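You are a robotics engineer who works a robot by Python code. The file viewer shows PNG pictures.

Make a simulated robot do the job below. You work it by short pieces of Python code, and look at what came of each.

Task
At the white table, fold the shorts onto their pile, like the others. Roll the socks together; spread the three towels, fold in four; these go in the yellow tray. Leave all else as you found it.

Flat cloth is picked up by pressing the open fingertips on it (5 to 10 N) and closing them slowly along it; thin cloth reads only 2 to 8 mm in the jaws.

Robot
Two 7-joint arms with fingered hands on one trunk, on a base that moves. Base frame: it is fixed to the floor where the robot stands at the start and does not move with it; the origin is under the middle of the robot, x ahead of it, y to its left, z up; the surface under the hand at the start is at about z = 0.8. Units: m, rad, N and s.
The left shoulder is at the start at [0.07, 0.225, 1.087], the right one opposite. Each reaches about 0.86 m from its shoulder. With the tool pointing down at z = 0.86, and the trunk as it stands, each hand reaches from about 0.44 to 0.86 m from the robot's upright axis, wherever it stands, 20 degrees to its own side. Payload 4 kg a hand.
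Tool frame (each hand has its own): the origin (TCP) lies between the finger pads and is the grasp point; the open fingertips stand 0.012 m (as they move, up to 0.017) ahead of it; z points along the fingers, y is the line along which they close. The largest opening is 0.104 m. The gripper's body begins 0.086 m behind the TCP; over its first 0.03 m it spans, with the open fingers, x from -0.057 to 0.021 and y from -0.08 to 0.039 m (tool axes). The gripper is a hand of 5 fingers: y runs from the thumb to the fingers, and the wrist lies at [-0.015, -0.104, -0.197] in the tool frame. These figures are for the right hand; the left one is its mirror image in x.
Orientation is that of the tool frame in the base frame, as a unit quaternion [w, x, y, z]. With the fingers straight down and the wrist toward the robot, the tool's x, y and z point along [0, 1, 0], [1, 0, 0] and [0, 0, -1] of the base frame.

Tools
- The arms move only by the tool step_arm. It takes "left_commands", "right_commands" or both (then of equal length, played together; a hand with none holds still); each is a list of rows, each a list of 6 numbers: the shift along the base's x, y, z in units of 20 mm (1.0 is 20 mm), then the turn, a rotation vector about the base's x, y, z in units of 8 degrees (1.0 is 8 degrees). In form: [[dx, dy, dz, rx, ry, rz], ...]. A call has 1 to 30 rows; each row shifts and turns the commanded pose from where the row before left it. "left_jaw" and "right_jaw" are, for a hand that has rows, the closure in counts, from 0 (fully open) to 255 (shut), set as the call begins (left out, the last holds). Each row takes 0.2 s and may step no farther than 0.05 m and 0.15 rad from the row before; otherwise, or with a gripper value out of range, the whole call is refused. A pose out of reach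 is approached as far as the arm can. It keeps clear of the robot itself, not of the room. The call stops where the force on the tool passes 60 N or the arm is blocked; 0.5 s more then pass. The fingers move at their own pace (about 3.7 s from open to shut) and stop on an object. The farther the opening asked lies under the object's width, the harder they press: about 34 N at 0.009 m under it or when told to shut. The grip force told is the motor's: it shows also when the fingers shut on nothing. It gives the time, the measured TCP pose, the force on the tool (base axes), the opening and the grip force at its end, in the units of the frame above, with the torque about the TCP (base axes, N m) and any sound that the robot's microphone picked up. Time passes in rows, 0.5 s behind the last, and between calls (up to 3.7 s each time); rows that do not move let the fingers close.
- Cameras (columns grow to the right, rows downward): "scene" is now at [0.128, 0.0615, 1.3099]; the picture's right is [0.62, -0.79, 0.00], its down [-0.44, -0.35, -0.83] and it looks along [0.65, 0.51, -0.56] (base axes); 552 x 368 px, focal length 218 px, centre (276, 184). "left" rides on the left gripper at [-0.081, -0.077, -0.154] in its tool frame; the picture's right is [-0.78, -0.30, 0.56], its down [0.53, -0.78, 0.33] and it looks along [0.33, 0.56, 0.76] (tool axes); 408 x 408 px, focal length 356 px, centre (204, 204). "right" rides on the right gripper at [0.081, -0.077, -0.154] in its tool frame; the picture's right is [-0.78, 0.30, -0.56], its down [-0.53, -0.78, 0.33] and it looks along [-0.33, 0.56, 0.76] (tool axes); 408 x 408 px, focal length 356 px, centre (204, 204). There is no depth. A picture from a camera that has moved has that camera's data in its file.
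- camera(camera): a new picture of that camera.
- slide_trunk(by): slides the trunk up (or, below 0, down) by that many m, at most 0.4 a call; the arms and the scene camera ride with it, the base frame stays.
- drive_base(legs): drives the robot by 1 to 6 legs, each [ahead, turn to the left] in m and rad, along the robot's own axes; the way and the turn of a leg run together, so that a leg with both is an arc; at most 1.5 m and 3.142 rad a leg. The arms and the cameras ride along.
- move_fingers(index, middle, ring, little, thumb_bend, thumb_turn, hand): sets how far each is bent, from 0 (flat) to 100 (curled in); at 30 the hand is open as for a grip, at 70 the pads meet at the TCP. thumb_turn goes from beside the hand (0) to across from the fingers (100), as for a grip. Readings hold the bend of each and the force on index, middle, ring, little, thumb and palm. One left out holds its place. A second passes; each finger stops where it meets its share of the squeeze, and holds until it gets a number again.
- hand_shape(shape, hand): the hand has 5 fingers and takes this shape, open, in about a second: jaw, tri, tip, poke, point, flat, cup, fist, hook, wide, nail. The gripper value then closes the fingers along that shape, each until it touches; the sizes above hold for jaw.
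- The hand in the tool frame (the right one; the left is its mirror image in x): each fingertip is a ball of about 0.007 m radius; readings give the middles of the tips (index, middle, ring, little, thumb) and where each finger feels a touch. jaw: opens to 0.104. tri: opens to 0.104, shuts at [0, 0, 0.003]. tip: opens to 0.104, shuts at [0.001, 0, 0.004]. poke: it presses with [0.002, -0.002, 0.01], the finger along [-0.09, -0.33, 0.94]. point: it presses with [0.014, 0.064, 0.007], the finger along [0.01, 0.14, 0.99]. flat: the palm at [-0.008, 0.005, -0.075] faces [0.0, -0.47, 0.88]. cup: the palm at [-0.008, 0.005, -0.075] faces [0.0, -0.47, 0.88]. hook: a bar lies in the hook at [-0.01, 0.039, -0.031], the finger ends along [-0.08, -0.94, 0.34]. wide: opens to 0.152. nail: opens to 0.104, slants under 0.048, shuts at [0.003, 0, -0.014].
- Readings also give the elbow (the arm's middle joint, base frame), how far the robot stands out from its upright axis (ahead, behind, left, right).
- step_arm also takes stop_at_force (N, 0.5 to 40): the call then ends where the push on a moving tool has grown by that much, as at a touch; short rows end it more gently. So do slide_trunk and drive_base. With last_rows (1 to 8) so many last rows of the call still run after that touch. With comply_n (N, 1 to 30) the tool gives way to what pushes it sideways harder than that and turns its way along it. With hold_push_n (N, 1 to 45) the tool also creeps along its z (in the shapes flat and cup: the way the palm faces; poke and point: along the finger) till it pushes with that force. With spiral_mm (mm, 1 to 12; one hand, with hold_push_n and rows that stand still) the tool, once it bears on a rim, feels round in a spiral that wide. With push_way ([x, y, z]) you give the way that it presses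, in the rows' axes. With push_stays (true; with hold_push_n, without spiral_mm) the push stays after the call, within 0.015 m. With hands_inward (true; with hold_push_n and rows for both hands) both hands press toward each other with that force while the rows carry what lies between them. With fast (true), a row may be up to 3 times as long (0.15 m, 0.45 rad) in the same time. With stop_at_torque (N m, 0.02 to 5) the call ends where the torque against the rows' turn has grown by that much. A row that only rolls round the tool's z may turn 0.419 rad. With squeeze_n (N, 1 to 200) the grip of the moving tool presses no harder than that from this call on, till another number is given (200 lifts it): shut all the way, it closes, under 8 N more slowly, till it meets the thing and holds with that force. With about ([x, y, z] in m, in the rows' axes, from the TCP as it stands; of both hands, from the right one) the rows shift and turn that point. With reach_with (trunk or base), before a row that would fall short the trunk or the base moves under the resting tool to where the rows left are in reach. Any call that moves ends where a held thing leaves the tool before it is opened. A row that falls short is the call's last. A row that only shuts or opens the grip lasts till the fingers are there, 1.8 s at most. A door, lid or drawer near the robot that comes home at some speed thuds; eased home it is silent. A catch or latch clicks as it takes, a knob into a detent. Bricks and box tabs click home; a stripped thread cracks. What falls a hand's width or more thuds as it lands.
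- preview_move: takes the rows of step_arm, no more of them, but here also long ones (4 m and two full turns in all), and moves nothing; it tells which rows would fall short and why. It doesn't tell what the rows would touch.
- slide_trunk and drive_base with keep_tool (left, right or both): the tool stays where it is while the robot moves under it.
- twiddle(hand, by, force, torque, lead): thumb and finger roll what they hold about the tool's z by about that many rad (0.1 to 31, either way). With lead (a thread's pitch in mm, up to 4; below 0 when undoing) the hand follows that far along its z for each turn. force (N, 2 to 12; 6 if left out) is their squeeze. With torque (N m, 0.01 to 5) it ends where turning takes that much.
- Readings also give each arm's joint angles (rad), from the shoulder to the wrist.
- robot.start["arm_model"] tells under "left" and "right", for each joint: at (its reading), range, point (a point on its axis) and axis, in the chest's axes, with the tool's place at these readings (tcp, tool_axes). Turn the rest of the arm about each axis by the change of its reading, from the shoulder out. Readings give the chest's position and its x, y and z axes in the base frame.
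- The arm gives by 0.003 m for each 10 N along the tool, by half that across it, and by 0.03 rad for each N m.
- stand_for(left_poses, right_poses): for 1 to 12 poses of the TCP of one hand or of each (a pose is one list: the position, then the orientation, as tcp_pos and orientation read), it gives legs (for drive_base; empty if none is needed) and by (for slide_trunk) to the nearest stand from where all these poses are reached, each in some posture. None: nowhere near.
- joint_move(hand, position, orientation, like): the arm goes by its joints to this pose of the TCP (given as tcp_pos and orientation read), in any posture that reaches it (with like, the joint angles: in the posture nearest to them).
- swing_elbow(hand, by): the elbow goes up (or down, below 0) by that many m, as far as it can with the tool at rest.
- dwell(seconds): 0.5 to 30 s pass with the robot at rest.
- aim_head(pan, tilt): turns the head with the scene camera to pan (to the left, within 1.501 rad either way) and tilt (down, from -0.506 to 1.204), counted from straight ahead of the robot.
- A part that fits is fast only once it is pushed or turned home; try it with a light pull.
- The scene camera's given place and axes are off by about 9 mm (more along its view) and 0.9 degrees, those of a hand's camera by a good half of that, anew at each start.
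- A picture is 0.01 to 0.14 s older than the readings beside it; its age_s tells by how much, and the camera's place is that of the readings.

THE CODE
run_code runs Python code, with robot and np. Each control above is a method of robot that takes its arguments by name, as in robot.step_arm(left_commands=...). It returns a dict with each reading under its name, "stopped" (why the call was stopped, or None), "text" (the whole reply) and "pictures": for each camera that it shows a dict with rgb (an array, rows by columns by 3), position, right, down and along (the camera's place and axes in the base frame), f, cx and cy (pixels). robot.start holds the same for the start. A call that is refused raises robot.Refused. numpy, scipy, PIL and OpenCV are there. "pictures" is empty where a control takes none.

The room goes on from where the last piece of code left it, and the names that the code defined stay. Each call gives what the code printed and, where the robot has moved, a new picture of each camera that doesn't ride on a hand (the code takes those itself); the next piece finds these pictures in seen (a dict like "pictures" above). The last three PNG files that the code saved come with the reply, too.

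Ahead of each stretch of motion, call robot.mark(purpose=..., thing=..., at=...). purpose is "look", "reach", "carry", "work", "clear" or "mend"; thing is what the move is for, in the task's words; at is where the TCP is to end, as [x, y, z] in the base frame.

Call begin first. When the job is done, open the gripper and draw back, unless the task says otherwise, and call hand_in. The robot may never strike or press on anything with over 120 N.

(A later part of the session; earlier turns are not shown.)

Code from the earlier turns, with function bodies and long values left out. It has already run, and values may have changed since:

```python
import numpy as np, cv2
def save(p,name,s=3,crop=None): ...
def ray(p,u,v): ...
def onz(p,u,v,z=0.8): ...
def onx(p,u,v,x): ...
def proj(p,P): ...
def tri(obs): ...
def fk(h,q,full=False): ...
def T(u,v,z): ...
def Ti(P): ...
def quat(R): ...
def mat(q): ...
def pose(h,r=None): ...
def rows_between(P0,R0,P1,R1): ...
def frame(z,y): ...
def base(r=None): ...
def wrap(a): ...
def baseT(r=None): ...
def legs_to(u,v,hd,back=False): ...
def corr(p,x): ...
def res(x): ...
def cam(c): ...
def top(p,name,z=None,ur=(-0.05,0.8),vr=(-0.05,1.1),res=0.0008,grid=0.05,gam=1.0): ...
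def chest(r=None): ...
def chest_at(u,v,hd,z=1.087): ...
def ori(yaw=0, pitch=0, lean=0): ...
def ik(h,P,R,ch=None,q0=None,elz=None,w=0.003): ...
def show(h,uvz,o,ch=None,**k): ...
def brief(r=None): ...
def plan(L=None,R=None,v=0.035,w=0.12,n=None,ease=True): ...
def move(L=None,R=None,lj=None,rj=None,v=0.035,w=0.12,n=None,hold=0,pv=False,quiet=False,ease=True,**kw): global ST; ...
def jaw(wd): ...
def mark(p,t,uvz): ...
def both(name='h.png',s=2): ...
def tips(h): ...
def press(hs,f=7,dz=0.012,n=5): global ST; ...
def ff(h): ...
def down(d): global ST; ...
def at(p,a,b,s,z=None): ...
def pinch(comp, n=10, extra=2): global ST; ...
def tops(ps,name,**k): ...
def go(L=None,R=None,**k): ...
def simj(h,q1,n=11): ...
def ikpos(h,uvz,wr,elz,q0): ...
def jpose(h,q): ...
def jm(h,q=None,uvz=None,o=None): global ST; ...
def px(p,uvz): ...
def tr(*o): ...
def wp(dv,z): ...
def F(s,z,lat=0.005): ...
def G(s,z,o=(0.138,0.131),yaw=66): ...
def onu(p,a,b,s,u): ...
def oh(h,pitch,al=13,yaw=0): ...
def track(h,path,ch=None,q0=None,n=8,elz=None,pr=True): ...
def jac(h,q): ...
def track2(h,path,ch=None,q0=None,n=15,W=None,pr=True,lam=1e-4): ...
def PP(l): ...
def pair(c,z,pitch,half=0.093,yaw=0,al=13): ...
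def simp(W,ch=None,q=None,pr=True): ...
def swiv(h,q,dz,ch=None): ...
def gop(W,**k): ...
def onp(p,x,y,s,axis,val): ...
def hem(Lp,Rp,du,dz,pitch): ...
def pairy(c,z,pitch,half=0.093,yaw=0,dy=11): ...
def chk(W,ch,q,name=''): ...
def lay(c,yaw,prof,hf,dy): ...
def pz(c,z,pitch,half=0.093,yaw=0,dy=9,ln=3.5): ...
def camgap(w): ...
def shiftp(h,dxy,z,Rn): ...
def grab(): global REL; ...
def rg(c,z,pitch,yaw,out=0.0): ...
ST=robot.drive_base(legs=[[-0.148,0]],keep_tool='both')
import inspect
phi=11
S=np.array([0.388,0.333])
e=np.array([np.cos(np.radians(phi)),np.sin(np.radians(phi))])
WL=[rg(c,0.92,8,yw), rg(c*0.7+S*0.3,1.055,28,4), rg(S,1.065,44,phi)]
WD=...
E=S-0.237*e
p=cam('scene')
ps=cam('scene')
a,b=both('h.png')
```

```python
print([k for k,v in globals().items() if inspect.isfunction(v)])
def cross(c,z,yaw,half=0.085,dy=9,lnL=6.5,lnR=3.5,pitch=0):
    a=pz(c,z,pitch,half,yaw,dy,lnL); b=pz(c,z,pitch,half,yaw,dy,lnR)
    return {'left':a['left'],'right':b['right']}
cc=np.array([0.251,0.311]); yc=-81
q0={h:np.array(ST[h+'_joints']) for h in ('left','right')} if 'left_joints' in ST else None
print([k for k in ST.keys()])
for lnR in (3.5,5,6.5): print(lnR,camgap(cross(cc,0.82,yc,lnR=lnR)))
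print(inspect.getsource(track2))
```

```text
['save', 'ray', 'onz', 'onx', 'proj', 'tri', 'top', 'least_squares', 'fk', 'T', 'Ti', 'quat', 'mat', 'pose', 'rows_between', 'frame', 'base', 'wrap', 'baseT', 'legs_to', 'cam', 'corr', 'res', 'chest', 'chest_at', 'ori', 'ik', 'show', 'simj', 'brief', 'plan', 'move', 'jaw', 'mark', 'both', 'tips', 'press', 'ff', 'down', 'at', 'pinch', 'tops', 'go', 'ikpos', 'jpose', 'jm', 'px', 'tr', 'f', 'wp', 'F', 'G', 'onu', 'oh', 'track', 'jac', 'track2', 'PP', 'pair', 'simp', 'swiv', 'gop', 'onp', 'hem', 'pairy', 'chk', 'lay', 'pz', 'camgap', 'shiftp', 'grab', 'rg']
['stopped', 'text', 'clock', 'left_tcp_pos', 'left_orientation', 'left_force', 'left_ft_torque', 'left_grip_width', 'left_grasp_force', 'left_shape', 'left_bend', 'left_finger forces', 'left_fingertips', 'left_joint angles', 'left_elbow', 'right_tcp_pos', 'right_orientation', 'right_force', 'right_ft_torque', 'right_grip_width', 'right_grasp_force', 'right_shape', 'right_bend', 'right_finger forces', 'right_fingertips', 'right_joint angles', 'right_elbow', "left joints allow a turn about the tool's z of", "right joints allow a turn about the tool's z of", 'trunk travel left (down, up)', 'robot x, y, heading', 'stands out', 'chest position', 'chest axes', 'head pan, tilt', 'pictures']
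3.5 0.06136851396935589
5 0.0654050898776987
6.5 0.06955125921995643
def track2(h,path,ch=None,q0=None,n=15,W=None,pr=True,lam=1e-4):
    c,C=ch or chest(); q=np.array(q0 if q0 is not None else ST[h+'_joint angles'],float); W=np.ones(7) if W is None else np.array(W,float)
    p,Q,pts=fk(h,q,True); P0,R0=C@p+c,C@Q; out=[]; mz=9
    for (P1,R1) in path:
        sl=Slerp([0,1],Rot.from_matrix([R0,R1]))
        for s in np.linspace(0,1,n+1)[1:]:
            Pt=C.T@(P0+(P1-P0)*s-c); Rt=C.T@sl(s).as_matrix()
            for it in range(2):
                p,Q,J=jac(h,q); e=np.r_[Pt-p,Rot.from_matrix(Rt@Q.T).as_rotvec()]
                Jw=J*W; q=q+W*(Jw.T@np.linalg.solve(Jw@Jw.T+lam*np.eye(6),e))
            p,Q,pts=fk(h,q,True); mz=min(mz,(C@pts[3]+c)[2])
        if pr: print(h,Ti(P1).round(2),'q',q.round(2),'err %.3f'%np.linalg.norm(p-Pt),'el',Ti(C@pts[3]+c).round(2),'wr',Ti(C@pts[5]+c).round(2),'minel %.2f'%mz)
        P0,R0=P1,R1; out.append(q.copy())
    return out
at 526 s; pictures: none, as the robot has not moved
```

```python
REL0=REL
def relfrom(w):
    global REL
    PL,RL=T(*w['left'][0]),w['left'][1]; PR,RR=T(*w['right'][0]),w['right'][1]; C=(PL+PR)/2; d=Ti(PL)-Ti(PR); yaw=np.degrees(np.arctan2(-d[0],d[1]))
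    F0=ori(yaw,0,0); REL={}
    for h,P,R in (('left',PL,RL),('right',PR,RR)):
        pr=F0.T@(P-C); pr[2]=0; REL[h]=(pr,F0.T@R)
q0={h:np.array(ST[h+'_joint angles']) for h in ('left','right')}
for st in [(-0.21,0.72,-35),(-0.21,0.70,-33)]:
    ch=chest_at(*st,z=1.085)
    W=[cross((0.262,0.345),0.90,-66,half=0.098,lnR=4),cross(cc,0.83,yc,lnR=4),cross(cc,0.811,yc,lnR=4)]
    relfrom(W[-1])
    W+=[rg(cc,0.90,4,yc+2),rg((0.285,0.33),0.985,16,-58),rg((0.345,0.37),1.012,32,-38)]
    q1=chk(W,ch,q0,str(st))
REL=REL0
```

```text
-- (-0.21, 0.72, -35)
left [0.35 0.38 0.9 ] q [ 1.2   0.35 -0.88  1.31  1.12 -1.32  0.07] err 0.000 el [0.28 0.77 0.98] wr [0.36 0.5  1.09] minel 0.97
left [0.33 0.32 0.83] q [ 1.19  0.13 -0.91  0.92  1.23 -1.2  -0.36] err 0.000 el [0.25 0.71 0.97] wr [0.37 0.43 1.02] minel 0.97
left [0.33 0.32 0.81] q [ 1.17  0.13 -0.92  0.9   1.22 -1.17 -0.39] err 0.000 el [0.24 0.71 0.97] wr [0.37 0.43 1.01] minel 0.97
left [0.33 0.33 0.9 ] q [ 1.24  0.19 -0.87  1.07  1.22 -1.25 -0.24] err 0.000 el [0.26 0.72 0.99] wr [0.37 0.45 1.09] minel 0.97
left [0.36 0.38 0.98] q [ 1.21  0.41 -0.81  1.54  0.95 -1.23  0.3 ] err 0.000 el [0.28 0.79 0.99] wr [0.32 0.53 1.14] minel 0.97
left [0.4  0.44 1.01] q [ 1.06  0.58 -0.76  1.87  0.49 -1.21  0.69] err 0.000 el [0.28 0.86 0.96] wr [0.28 0.59 1.13] minel 0.96
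right [0.17 0.31 0.9 ] q [ 1.14  0.52 -1.01  1.95  0.63 -1.91  1.41] err 0.000 el [-0.14  0.22  0.97] wr [0.09 0.38 1.1 ] minel 0.97
right [0.17 0.3  0.83] q [ 1.02  0.48 -1.09  1.89  0.46 -1.95  1.65] err 0.000 el [-0.15  0.23  0.94] wr [0.11 0.39 1.03] minel 0.94
right [0.17 0.3  0.81] q [ 0.99  0.49 -1.11  1.87  0.44 -1.91  1.66] err 0.000 el [-0.15  0.24  0.93] wr [0.11 0.39 1.01] minel 0.93
right [0.17 0.29 0.9 ] q [ 1.15  0.47 -1.06  1.93  0.51 -2.06  1.58] err 0.000 el [-0.13  0.23  0.97] wr [0.1  0.4  1.09] minel 0.93
right [0.21 0.28 0.98] q [ 1.31  0.5  -1.07  1.93  0.52 -1.82  1.25] err 0.000 el [-0.13  0.21  1.02] wr [0.1  0.39 1.15] minel 0.93
right [0.29 0.3  1.01] q [ 1.32  0.49 -1.14  1.85  0.36 -1.37  1.07] err 0.000 el [-0.12  0.21  1.02] wr [0.12 0.38 1.13] minel 0.93
-- (-0.21, 0.7, -33)
left [0.35 0.38 0.9 ] q [ 1.19  0.35 -0.88  1.34  1.14 -1.33  0.06] err 0.000 el [0.27 0.77 0.98] wr [0.36 0.5  1.09] minel 0.97
left [0.33 0.32 0.83] q [ 1.18  0.14 -0.92  0.97  1.23 -1.22 -0.36] err 0.000 el [0.25 0.71 0.97] wr [0.37 0.43 1.02] minel 0.97
left [0.33 0.32 0.81] q [ 1.15  0.14 -0.93  0.95  1.23 -1.19 -0.38] err 0.000 el [0.24 0.71 0.96] wr [0.37 0.43 1.01] minel 0.96
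left [0.33 0.33 0.9 ] q [ 1.23  0.19 -0.88  1.11  1.24 -1.26 -0.24] err 0.000 el [0.26 0.72 0.99] wr [0.37 0.45 1.09] minel 0.96
left [0.36 0.38 0.98] q [ 1.2   0.41 -0.81  1.57  0.97 -1.23  0.29] err 0.000 el [0.28 0.79 0.99] wr [0.32 0.53 1.14] minel 0.96
left [0.4  0.44 1.01] q [ 1.05  0.58 -0.75  1.89  0.51 -1.2   0.67] err 0.000 el [0.28 0.85 0.96] wr [0.28 0.59 1.13] minel 0.96
right [0.17 0.31 0.9 ] q [ 1.13  0.52 -1.01  2.01  0.62 -1.96  1.47] err 0.000 el [-0.13  0.2   0.97] wr [0.09 0.38 1.1 ] minel 0.97
right [0.17 0.3  0.83] q [ 1.01  0.49 -1.09  1.94  0.46 -2.    1.7 ] err 0.000 el [-0.13  0.22  0.93] wr [0.11 0.39 1.03] minel 0.93
right [0.17 0.3  0.81] q [ 0.98  0.49 -1.11  1.93  0.44 -1.96  1.71] err 0.000 el [-0.14  0.22  0.92] wr [0.11 0.39 1.01] minel 0.92
right [0.17 0.29 0.9 ] q [ 1.13  0.47 -1.05  1.98  0.51 -2.12  1.63] err 0.000 el [-0.11  0.21  0.97] wr [0.1  0.4  1.09] minel 0.92
right [0.21 0.28 0.98] q [ 1.31  0.51 -1.07  1.98  0.52 -1.88  1.3 ] err 0.000 el [-0.11  0.19  1.02] wr [0.1  0.39 1.15] minel 0.92
right [0.29 0.3  1.01] q [ 1.33  0.5  -1.15  1.91  0.35 -1.43  1.11] err 0.000 el [-0.11  0.2   1.02] wr [0.12 0.38 1.13] minel 0.92
at 526 s; pictures: none, as the robot has not moved
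```

```python
mark('reach','teal towel',(0.251,0.311,0.83))
lg=legs_to(-0.205,0.735,-37); print(lg)
ST=robot.drive_base(legs=lg); brief()
ps=cam('scene'); save(ps,'s.png',2); a,b=both('h.png')
tops([ps,a,b],'t.png',z=0.812,ur=(0.05,0.5),vr=(0.1,0.55),res=0.0008)
```

```text
[[0, 0.9808609793264758], [0.3858678879636703, 0], [0, -1.6028584536098927]]
t 535.1 stopped None base [ -0.203   0.732 -37.115] chest z 1.0859
  left tcp [0.2758 0.3978 0.9418] F [-1.2 -0.3  1. ] w 0.0298 gf 0.0 ff [0.0, 0.0, 0.0, 0.0, 0.0, 0.0] el [0.28 0.75 0.97] q [ 1.18  0.29 -1.03  1.85  0.43 -1.75  1.04]
  right tcp [0.161  0.1973 0.9411] F [-0.8  0.2  2.6] w 0.0282 gf 0.0 ff [0.1, 0.1, 0.0, 0.1, 0.0, 0.1] el [-0.26  0.19  1.  ] q [ 1.13  0.87 -0.91  1.88  0.89 -1.25  0.58]
at 535 s; pictures: scene, s.png, h.png, t.png
```

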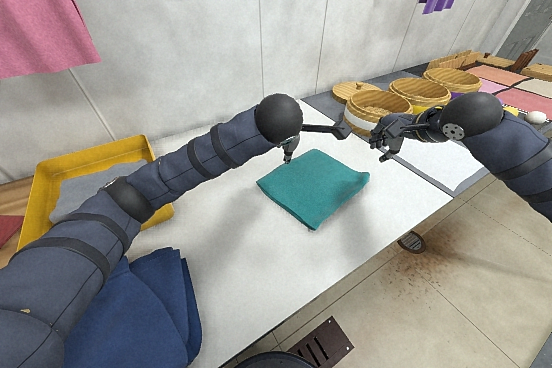

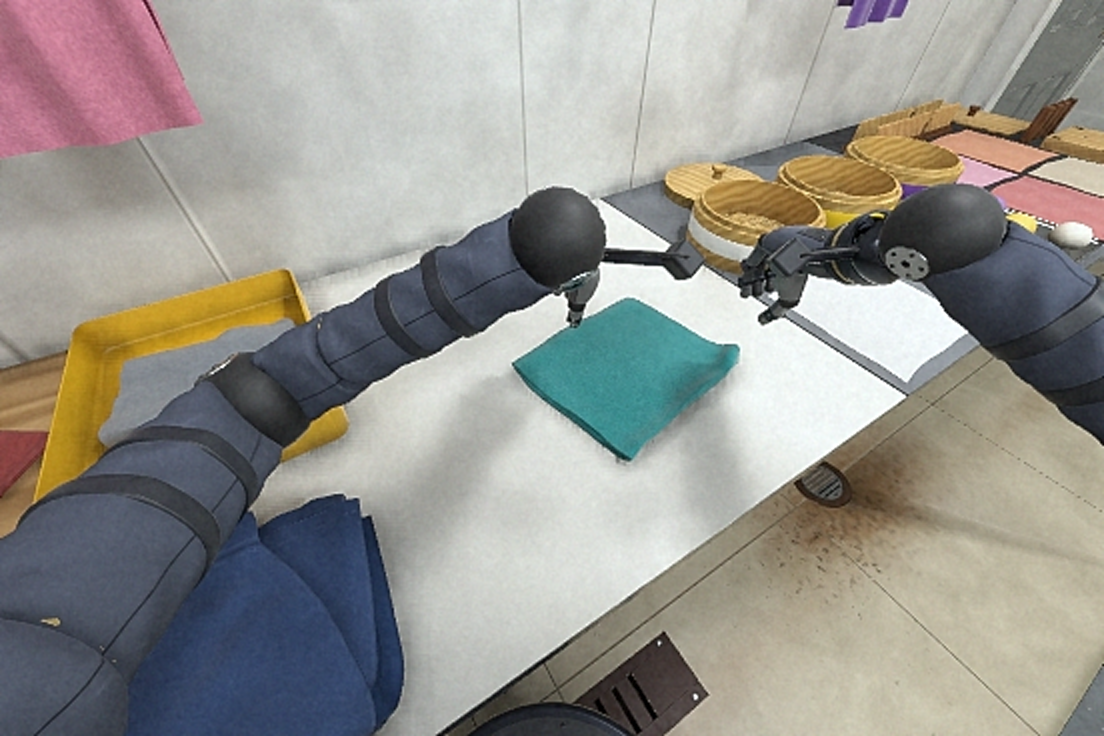

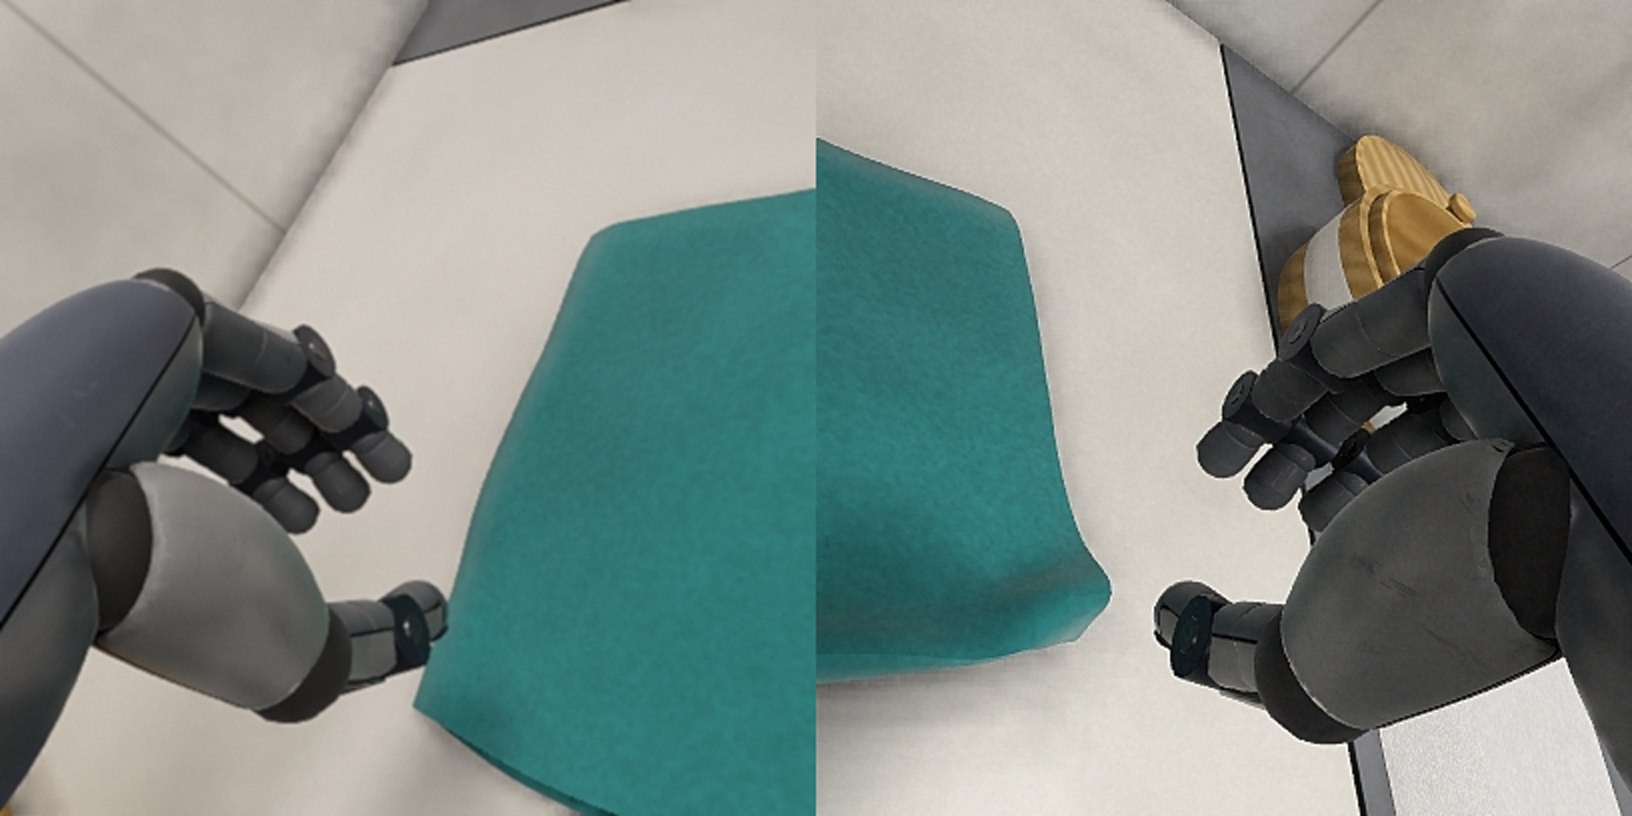

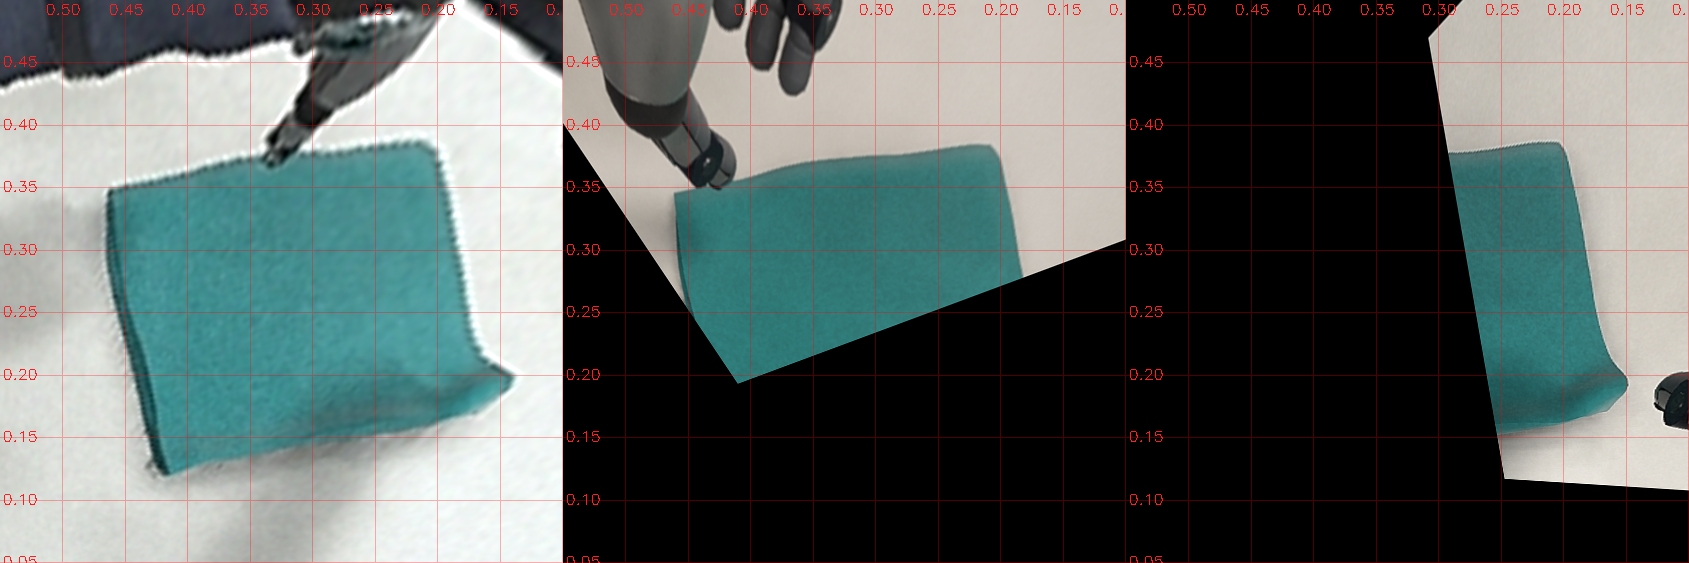

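```python
cc=np.array([0.249,0.312]); yc=-80.6
kw=dict(half=0.083,lnR=4.5,lnL=7)
W=[cross((0.243,0.305),0.895,-62,half=0.098,lnR=4),cross(cc,0.838,yc,**kw)]
print([camgap(w) for w in W]); simp(W+[cross(cc,0.811,yc,**kw)])
mark('reach','teal towel',(cc[0],cc[1],0.811))
gop(W,lj=jaw(0.042),rj=jaw(0.042))
ps=cam('scene'); save(ps,'s.png',2); a,b=both('h.png')
tops([a,b],'t.png',z=0.814,ur=(0.05,0.5),vr=(0.1,0.55),res=0.0006)
tips('left'); tips('right')
```

```text
[np.float64(0.08867781710698466), np.float64(0.06147475628409202)]
left [0.33 0.35 0.9 ] q [ 1.2   0.28 -0.91  1.3   1.01 -1.31  0.23] err 0.000 el [0.27 0.75 0.98] wr [0.33 0.46 1.09] minel 0.97
left [0.33 0.33 0.84] q [ 1.18  0.16 -0.9   0.97  1.21 -1.22 -0.3 ] err 0.000 el [0.26 0.71 0.97] wr [0.37 0.43 1.03] minel 0.97
left [0.33 0.33 0.81] q [ 1.15  0.16 -0.91  0.95  1.2  -1.17 -0.33] err 0.000 el [0.25 0.71 0.96] wr [0.37 0.43 1.  ] minel 0.96
right [0.16 0.26 0.9 ] q [ 1.11  0.64 -0.98  1.92  0.68 -1.73  1.24] err 0.000 el [-0.19  0.21  0.98] wr [0.07 0.33 1.09] minel 0.98
right [0.17 0.3  0.84] q [ 1.03  0.47 -1.08  1.87  0.47 -1.92  1.61] err 0.000 el [-0.15  0.24  0.94] wr [0.11 0.39 1.03] minel 0.94
right [0.17 0.3  0.81] q [ 0.99  0.48 -1.11  1.86  0.43 -1.87  1.62] err 0.000 el [-0.16  0.25  0.93] wr [0.11 0.39 1.01] minel 0.93
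t 538.0 stopped None base [ -0.203   0.732 -37.229] chest z 1.0861
  left tcp [0.3329 0.3243 0.8362] F [-1.3  0.1  0.6] w 0.0422 gf 0.1 ff [0.0, 0.0, 0.0, 0.0, 0.1, 0.1] el [0.26 0.71 0.97] q [ 1.18  0.15 -0.88  0.95  1.19 -1.22 -0.31]
  right tcp [0.1688 0.2965 0.8368] F [-0.2  1.   2.1] w 0.0391 gf 0.1 ff [0.1, 0.1, 0.1, 0.0, 0.1, 0.0] el [-0.15  0.24  0.94] q [ 1.04  0.48 -1.09  1.87  0.47 -1.91  1.61]
  >> left joints allow a turn about the tool's z of: [0.524, -1.92]
  >> right joints allow a turn about the tool's z of: [1.396, -4.363]
at 538 s; pictures: scene, s.png, h.png, t.png
```

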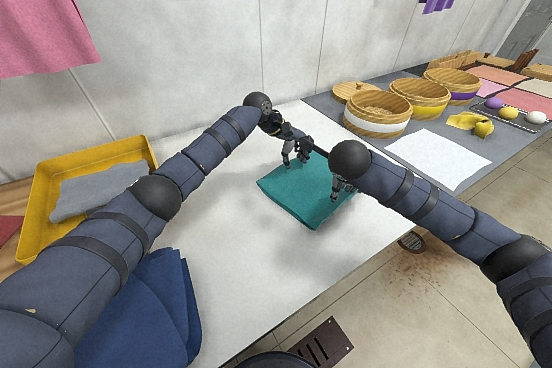

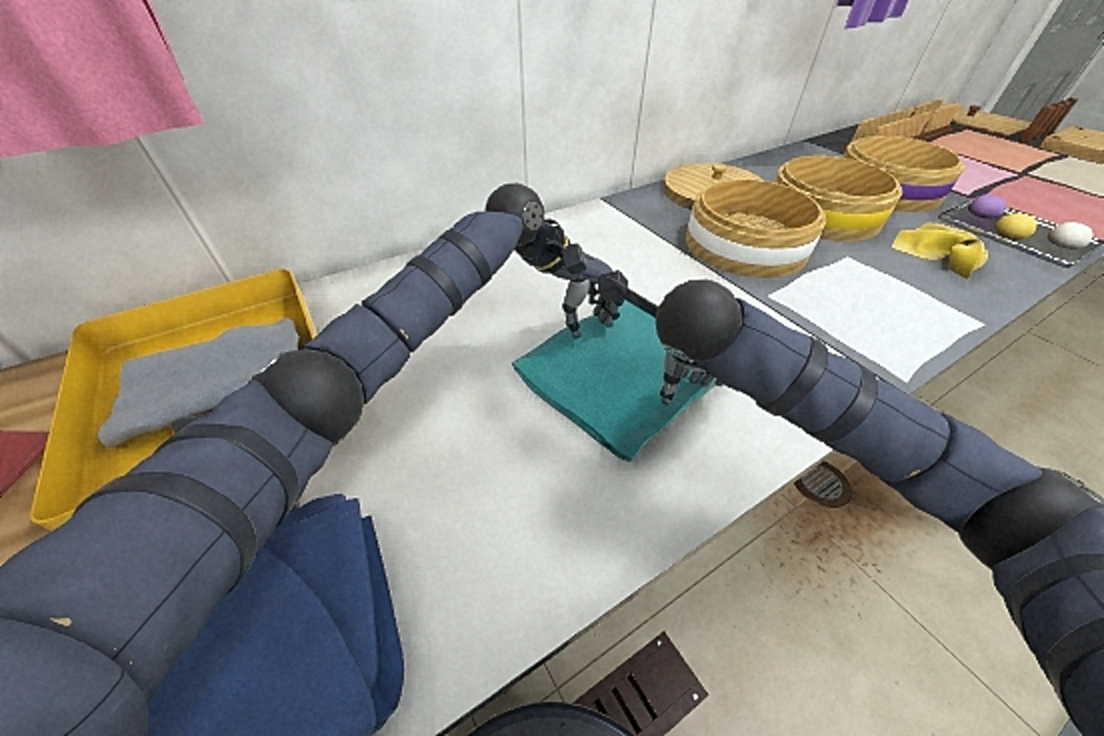

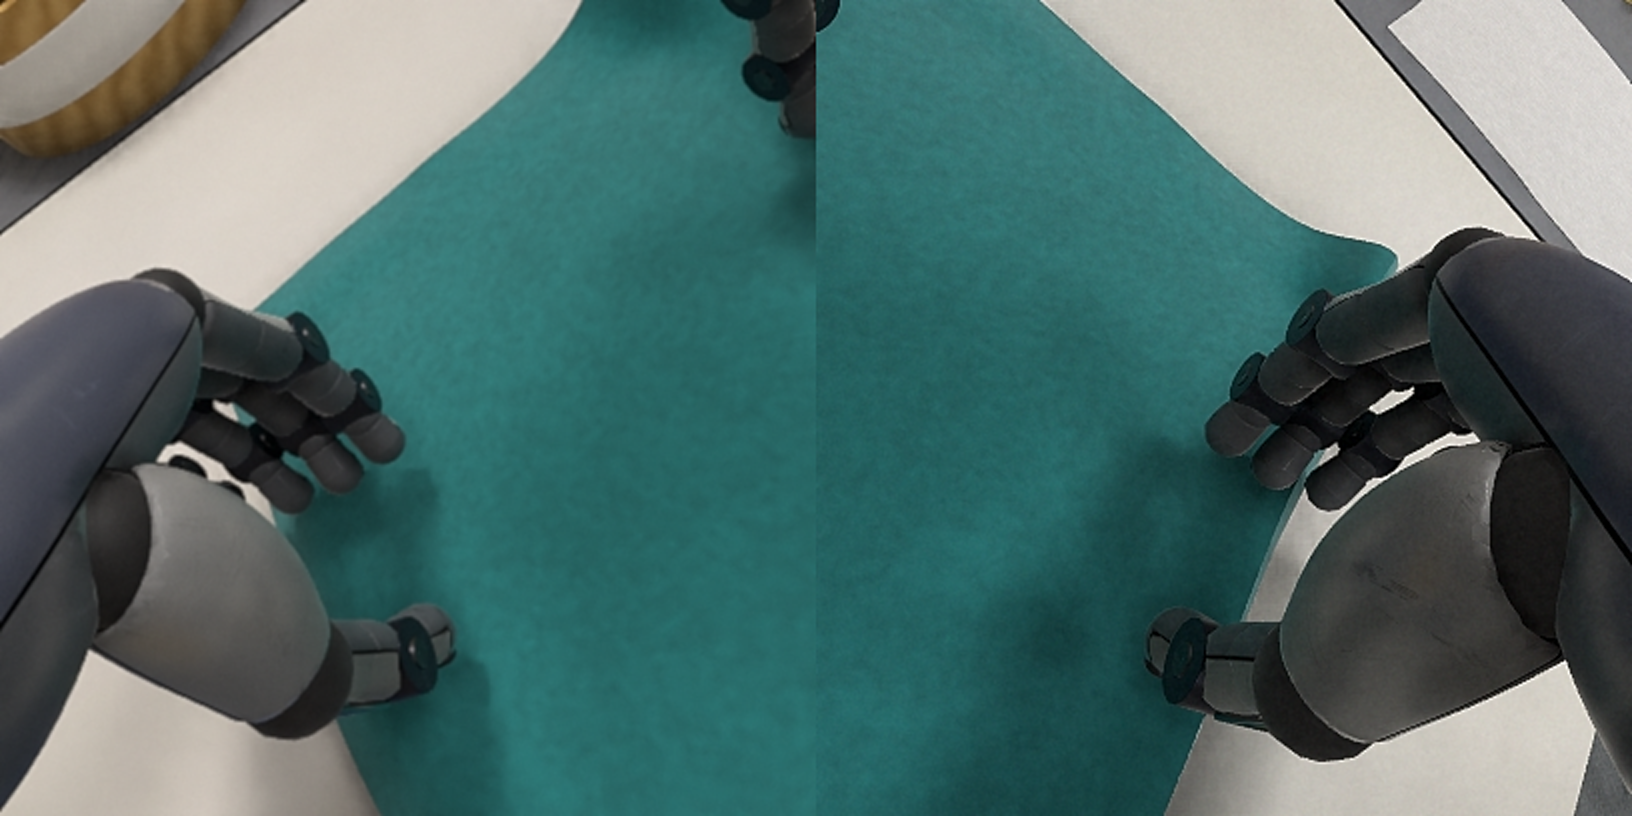

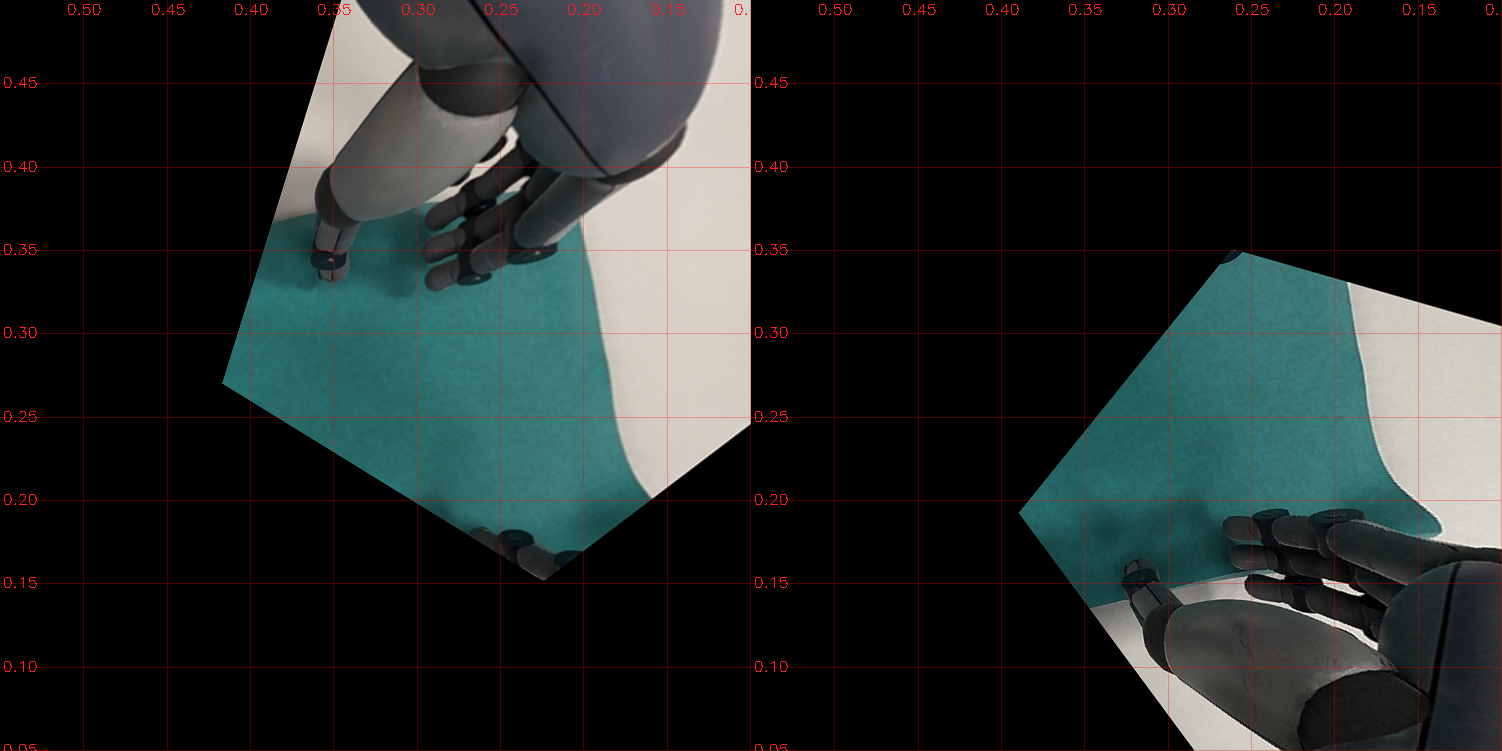

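```python
w=cross(cc+[0.001,0],0.811,yc,half=0.0815,lnR=5.5,lnL=7); print(camgap(w))
gop([w],v=0.012)
print(tips('left')); print(tips('right'))
```

```text
0.061191738512756916
t 539.3 stopped None base [ -0.203   0.732 -37.229] chest z 1.0863
  left tcp [0.3302 0.3254 0.8175] F [1.2 0.8 8.5] w 0.0434 gf 0.0 ff [0.0, 0.1, 0.0, 0.1, 0.1, 0.0] el [0.25 0.71 0.96] q [ 1.14  0.15 -0.89  0.96  1.18 -1.18 -0.33]
  right tcp [0.169  0.2991 0.8168] F [-2.1  0.3 13.1] w 0.0418 gf 0.1 ff [0.0, 0.0, 0.0, 0.0, 0.1, 0.0] el [-0.16  0.25  0.93] q [ 0.99  0.48 -1.1   1.86  0.43 -1.86  1.63]
  >> left joints allow a turn about the tool's z of: [0.524, -1.92]
  >> right joints allow a turn about the tool's z of: [1.396, -4.363]
[[0.324112   0.29742145 0.81435204]
 [0.34061127 0.29666759 0.81331476]
 [0.35731765 0.29763128 0.81415023]
 [0.37540321 0.29548804 0.82472042]
 [0.3291379  0.35337703 0.81484495]]
[[0.18373406 0.2735338  0.8139191 ]
 [0.16754064 0.26985945 0.81345836]
 [0.15218279 0.26457281 0.81504515]
 [0.13612975 0.25625752 0.82452332]
 [0.16066516 0.32608095 0.81380501]]
at 539 s; pictures: scene
```

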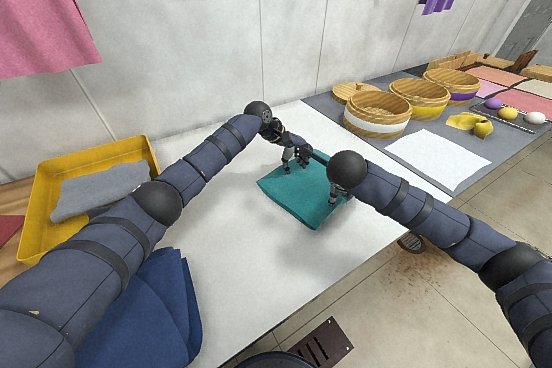

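```python
pinch({'left':0,'right':0},n=8,extra=1)
a,b=both('h.png'); ps=cam('scene'); save(ps,'s.png',4,(200,100,420,260))
```

```text
t 543.4 stopped None base [ -0.203   0.732 -37.229] chest z 1.0861
  left tcp [0.3285 0.3251 0.8183] F [-1.5 -0.1 10.1] w 0.0 gf 33.9 ff [0.1, 0.1, 0.0, 0.0, 0.1, 0.0] el [0.25 0.71 0.96] q [ 1.15  0.15 -0.89  0.95  1.18 -1.19 -0.33]
  right tcp [0.1683 0.2994 0.8175] F [-2.7  0.8 14.7] w 0.0 gf 34.1 ff [0.1, 0.0, 0.0, 0.0, 0.0, 0.1] el [-0.16  0.25  0.93] q [ 0.99  0.48 -1.1   1.86  0.44 -1.86  1.63]
  >> left joints allow a turn about the tool's z of: [0.524, -1.92]
  >> right joints allow a turn about the tool's z of: [1.396, -4.363]
at 543 s; pictures: scene, h.png, s.png
```

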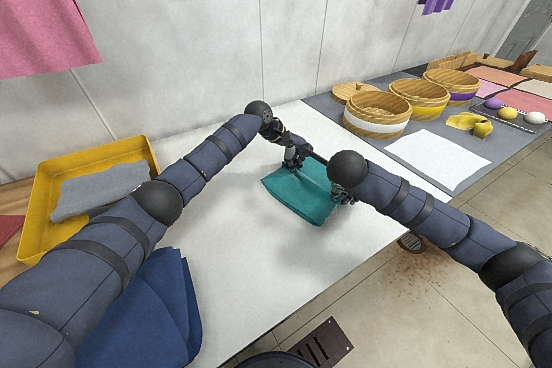

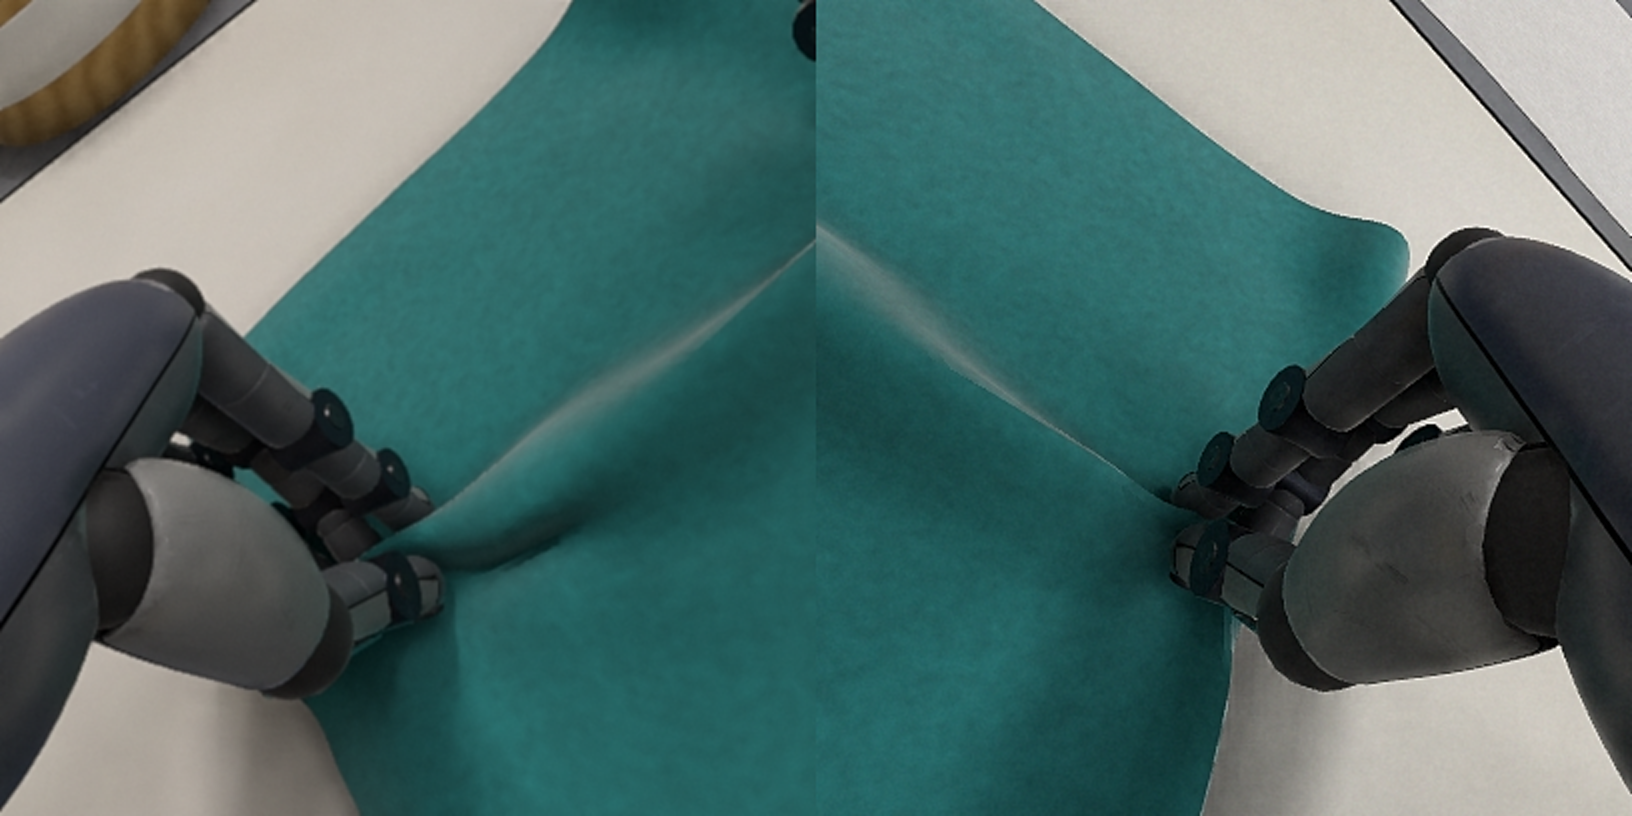

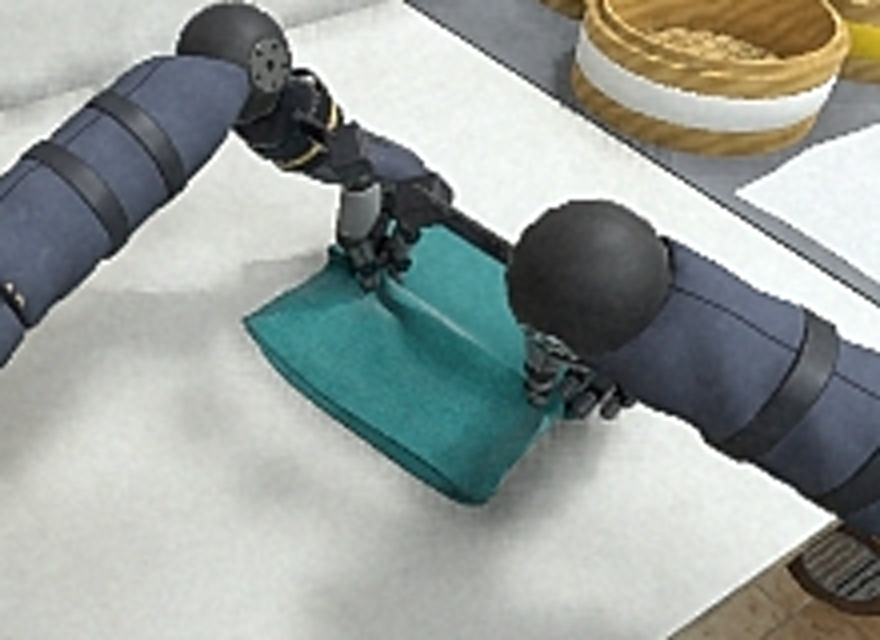

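```python
c,yw=grab()
W1=[rg(c,0.90,4,yw+3)]
W2=[rg((0.285,0.33),0.99,16,-58),rg((0.345,0.37),1.04,32,-38)]
simp(W1+W2)
mark('work','teal towel',(0.345,0.37,1.04))
gop(W1,v=0.025)
a,b=both('h.png'); ps=cam('scene'); save(ps,'s.png',4,(200,80,420,260))
```

```text
centre [0.248 0.312 0.818] yaw -80.9 span 0.162
left [0.33 0.33 0.9 ] q [ 1.21  0.21 -0.85  1.13  1.17 -1.25 -0.17] err 0.000 el [0.26 0.73 0.98] wr [0.36 0.45 1.09] minel 0.97
left [0.35 0.37 0.99] q [ 1.19  0.41 -0.78  1.55  0.91 -1.25  0.33] err 0.000 el [0.29 0.79 0.99] wr [0.32 0.53 1.15] minel 0.97
left [0.39 0.43 1.04] q [ 1.1   0.56 -0.72  1.87  0.5  -1.28  0.69] err 0.000 el [0.29 0.84 0.97] wr [0.28 0.59 1.15] minel 0.97
right [0.17 0.3  0.9 ] q [ 1.13  0.47 -1.05  1.92  0.5  -1.98  1.54] err 0.000 el [-0.14  0.24  0.97] wr [0.1  0.39 1.09] minel 0.93
right [0.22 0.29 0.99] q [ 1.31  0.48 -1.05  1.89  0.52 -1.76  1.22] err 0.000 el [-0.14  0.23  1.02] wr [0.1  0.39 1.15] minel 0.93
right [0.3  0.31 1.04] q [ 1.35  0.45 -1.09  1.8   0.43 -1.34  1.  ] err 0.000 el [-0.12  0.23  1.03] wr [0.12 0.38 1.15] minel 0.93
t 544.9 stopped None base [ -0.203   0.732 -37.229] chest z 1.0867
  left tcp [0.3294 0.3293 0.8929] F [-0.6 -0.1  0.3] w 0.0 gf 33.8 ff [0.1, 0.0, 0.1, 0.0, 0.0, 0.0] el [0.27 0.73 0.98] q [ 1.21  0.22 -0.86  1.13  1.18 -1.24 -0.17]
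  right tcp [0.1697 0.2951 0.8937] F [-1.3  1.1  1.3] w 0.0 gf 34.2 ff [0.0, 0.0, 0.0, 0.0, 0.1, 0.0] el [-0.14  0.24  0.96] q [ 1.13  0.47 -1.05  1.92  0.5  -1.98  1.55]
  >> left joints allow a turn about the tool's z of: [0.698, -2.094]
  >> right joints allow a turn about the tool's z of: [1.396, -4.363]
at 545 s; pictures: scene, h.png, s.png
```

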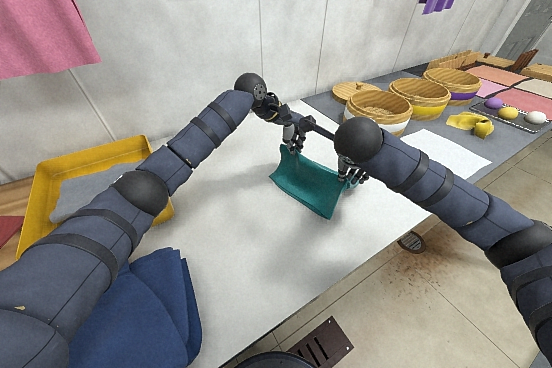

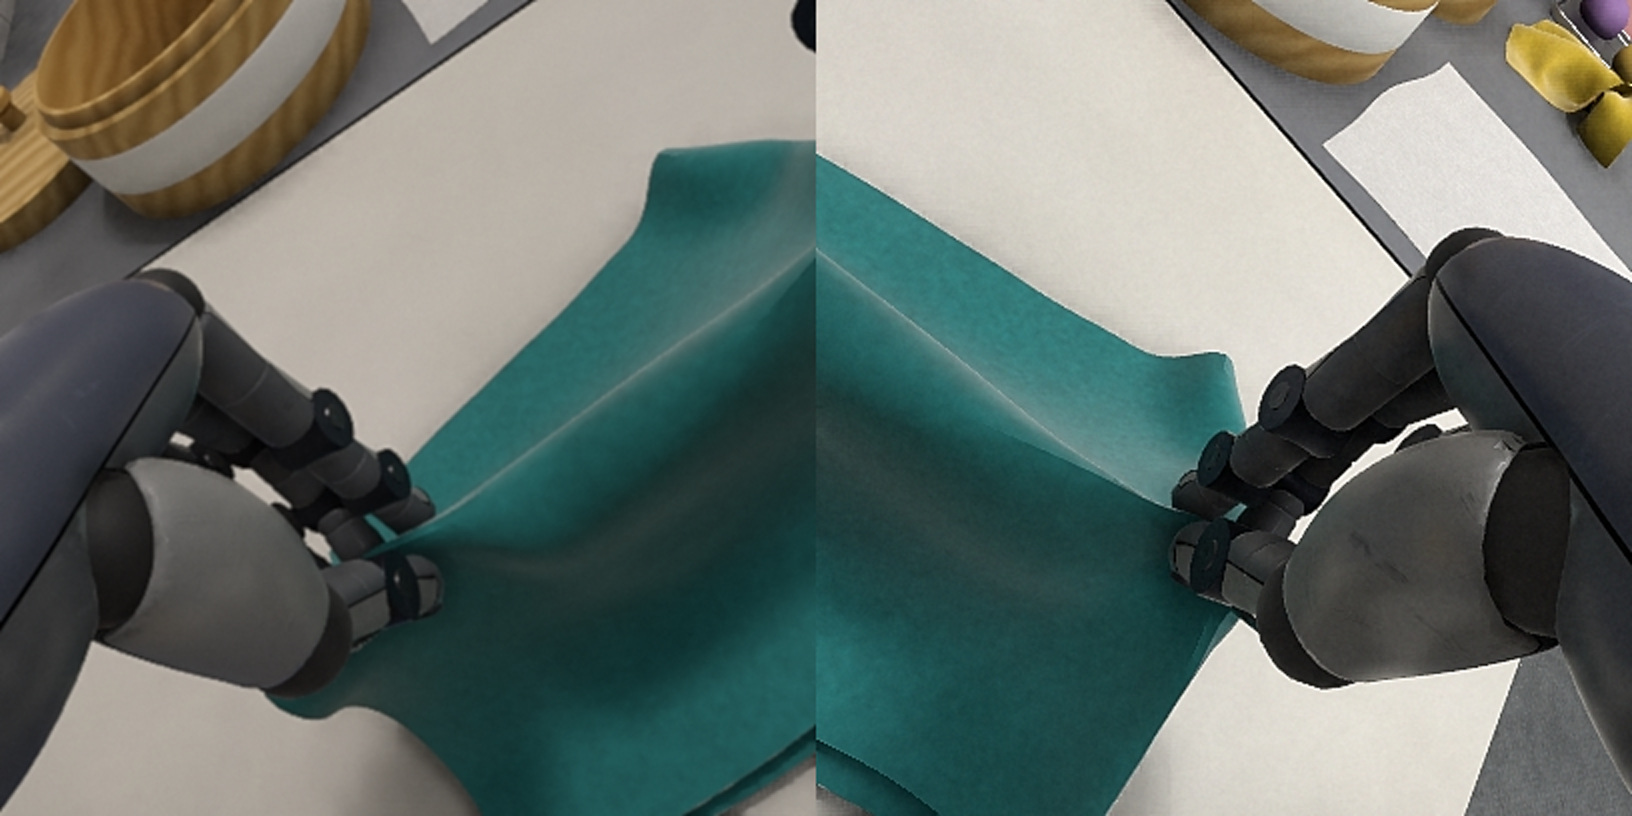

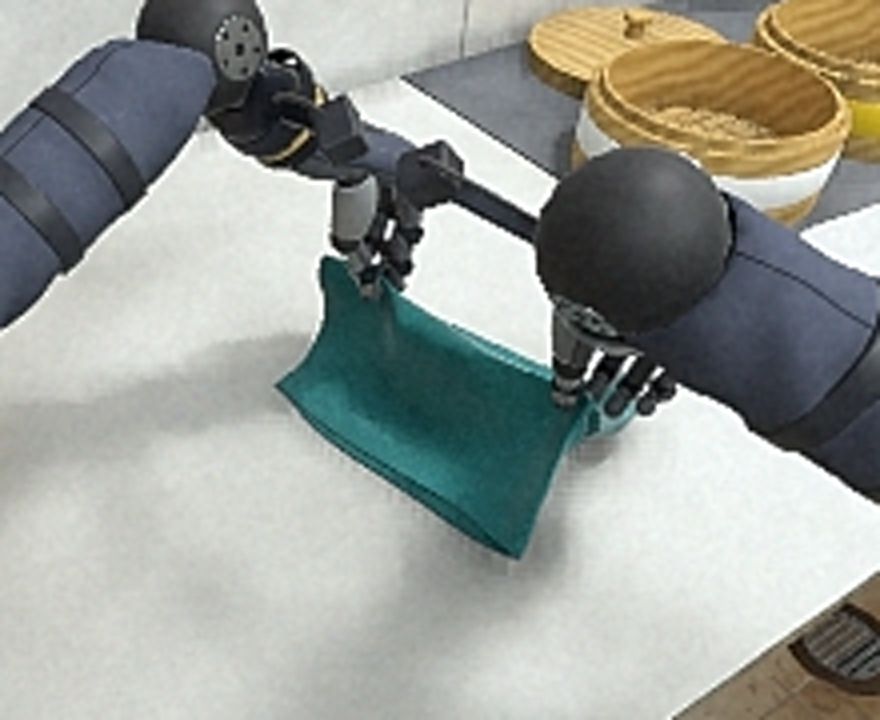

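```python
gop(W2,v=0.028,hold=1)
a,b=both('h.png'); ps=cam('scene'); save(ps,'s.png',4,(160,20,420,220))
```

```text
t 547.7 stopped None base [ -0.203   0.732 -37.229] chest z 1.0862
  left tcp [0.3945 0.4346 1.0397] F [-3.1 -2.3  2.4] w 0.0 gf 33.7 ff [0.0, 0.1, 0.0, 0.1, 0.0, 0.1] el [0.3  0.85 0.97] q [ 1.11  0.57 -0.74  1.88  0.5  -1.27  0.71]
  right tcp [0.2946 0.3063 1.0398] F [1.8 2.5 1.8] w 0.0 gf 33.8 ff [0.0, 0.0, 0.1, 0.0, 0.1, 0.1] el [-0.12  0.23  1.02] q [ 1.35  0.45 -1.08  1.81  0.42 -1.35  1.  ]
  >> left joints allow a turn about the tool's z of: [3.491, -1.047]
  >> right joints allow a turn about the tool's z of: [1.047, -3.491]
at 550 s; pictures: scene, h.png, s.png
```

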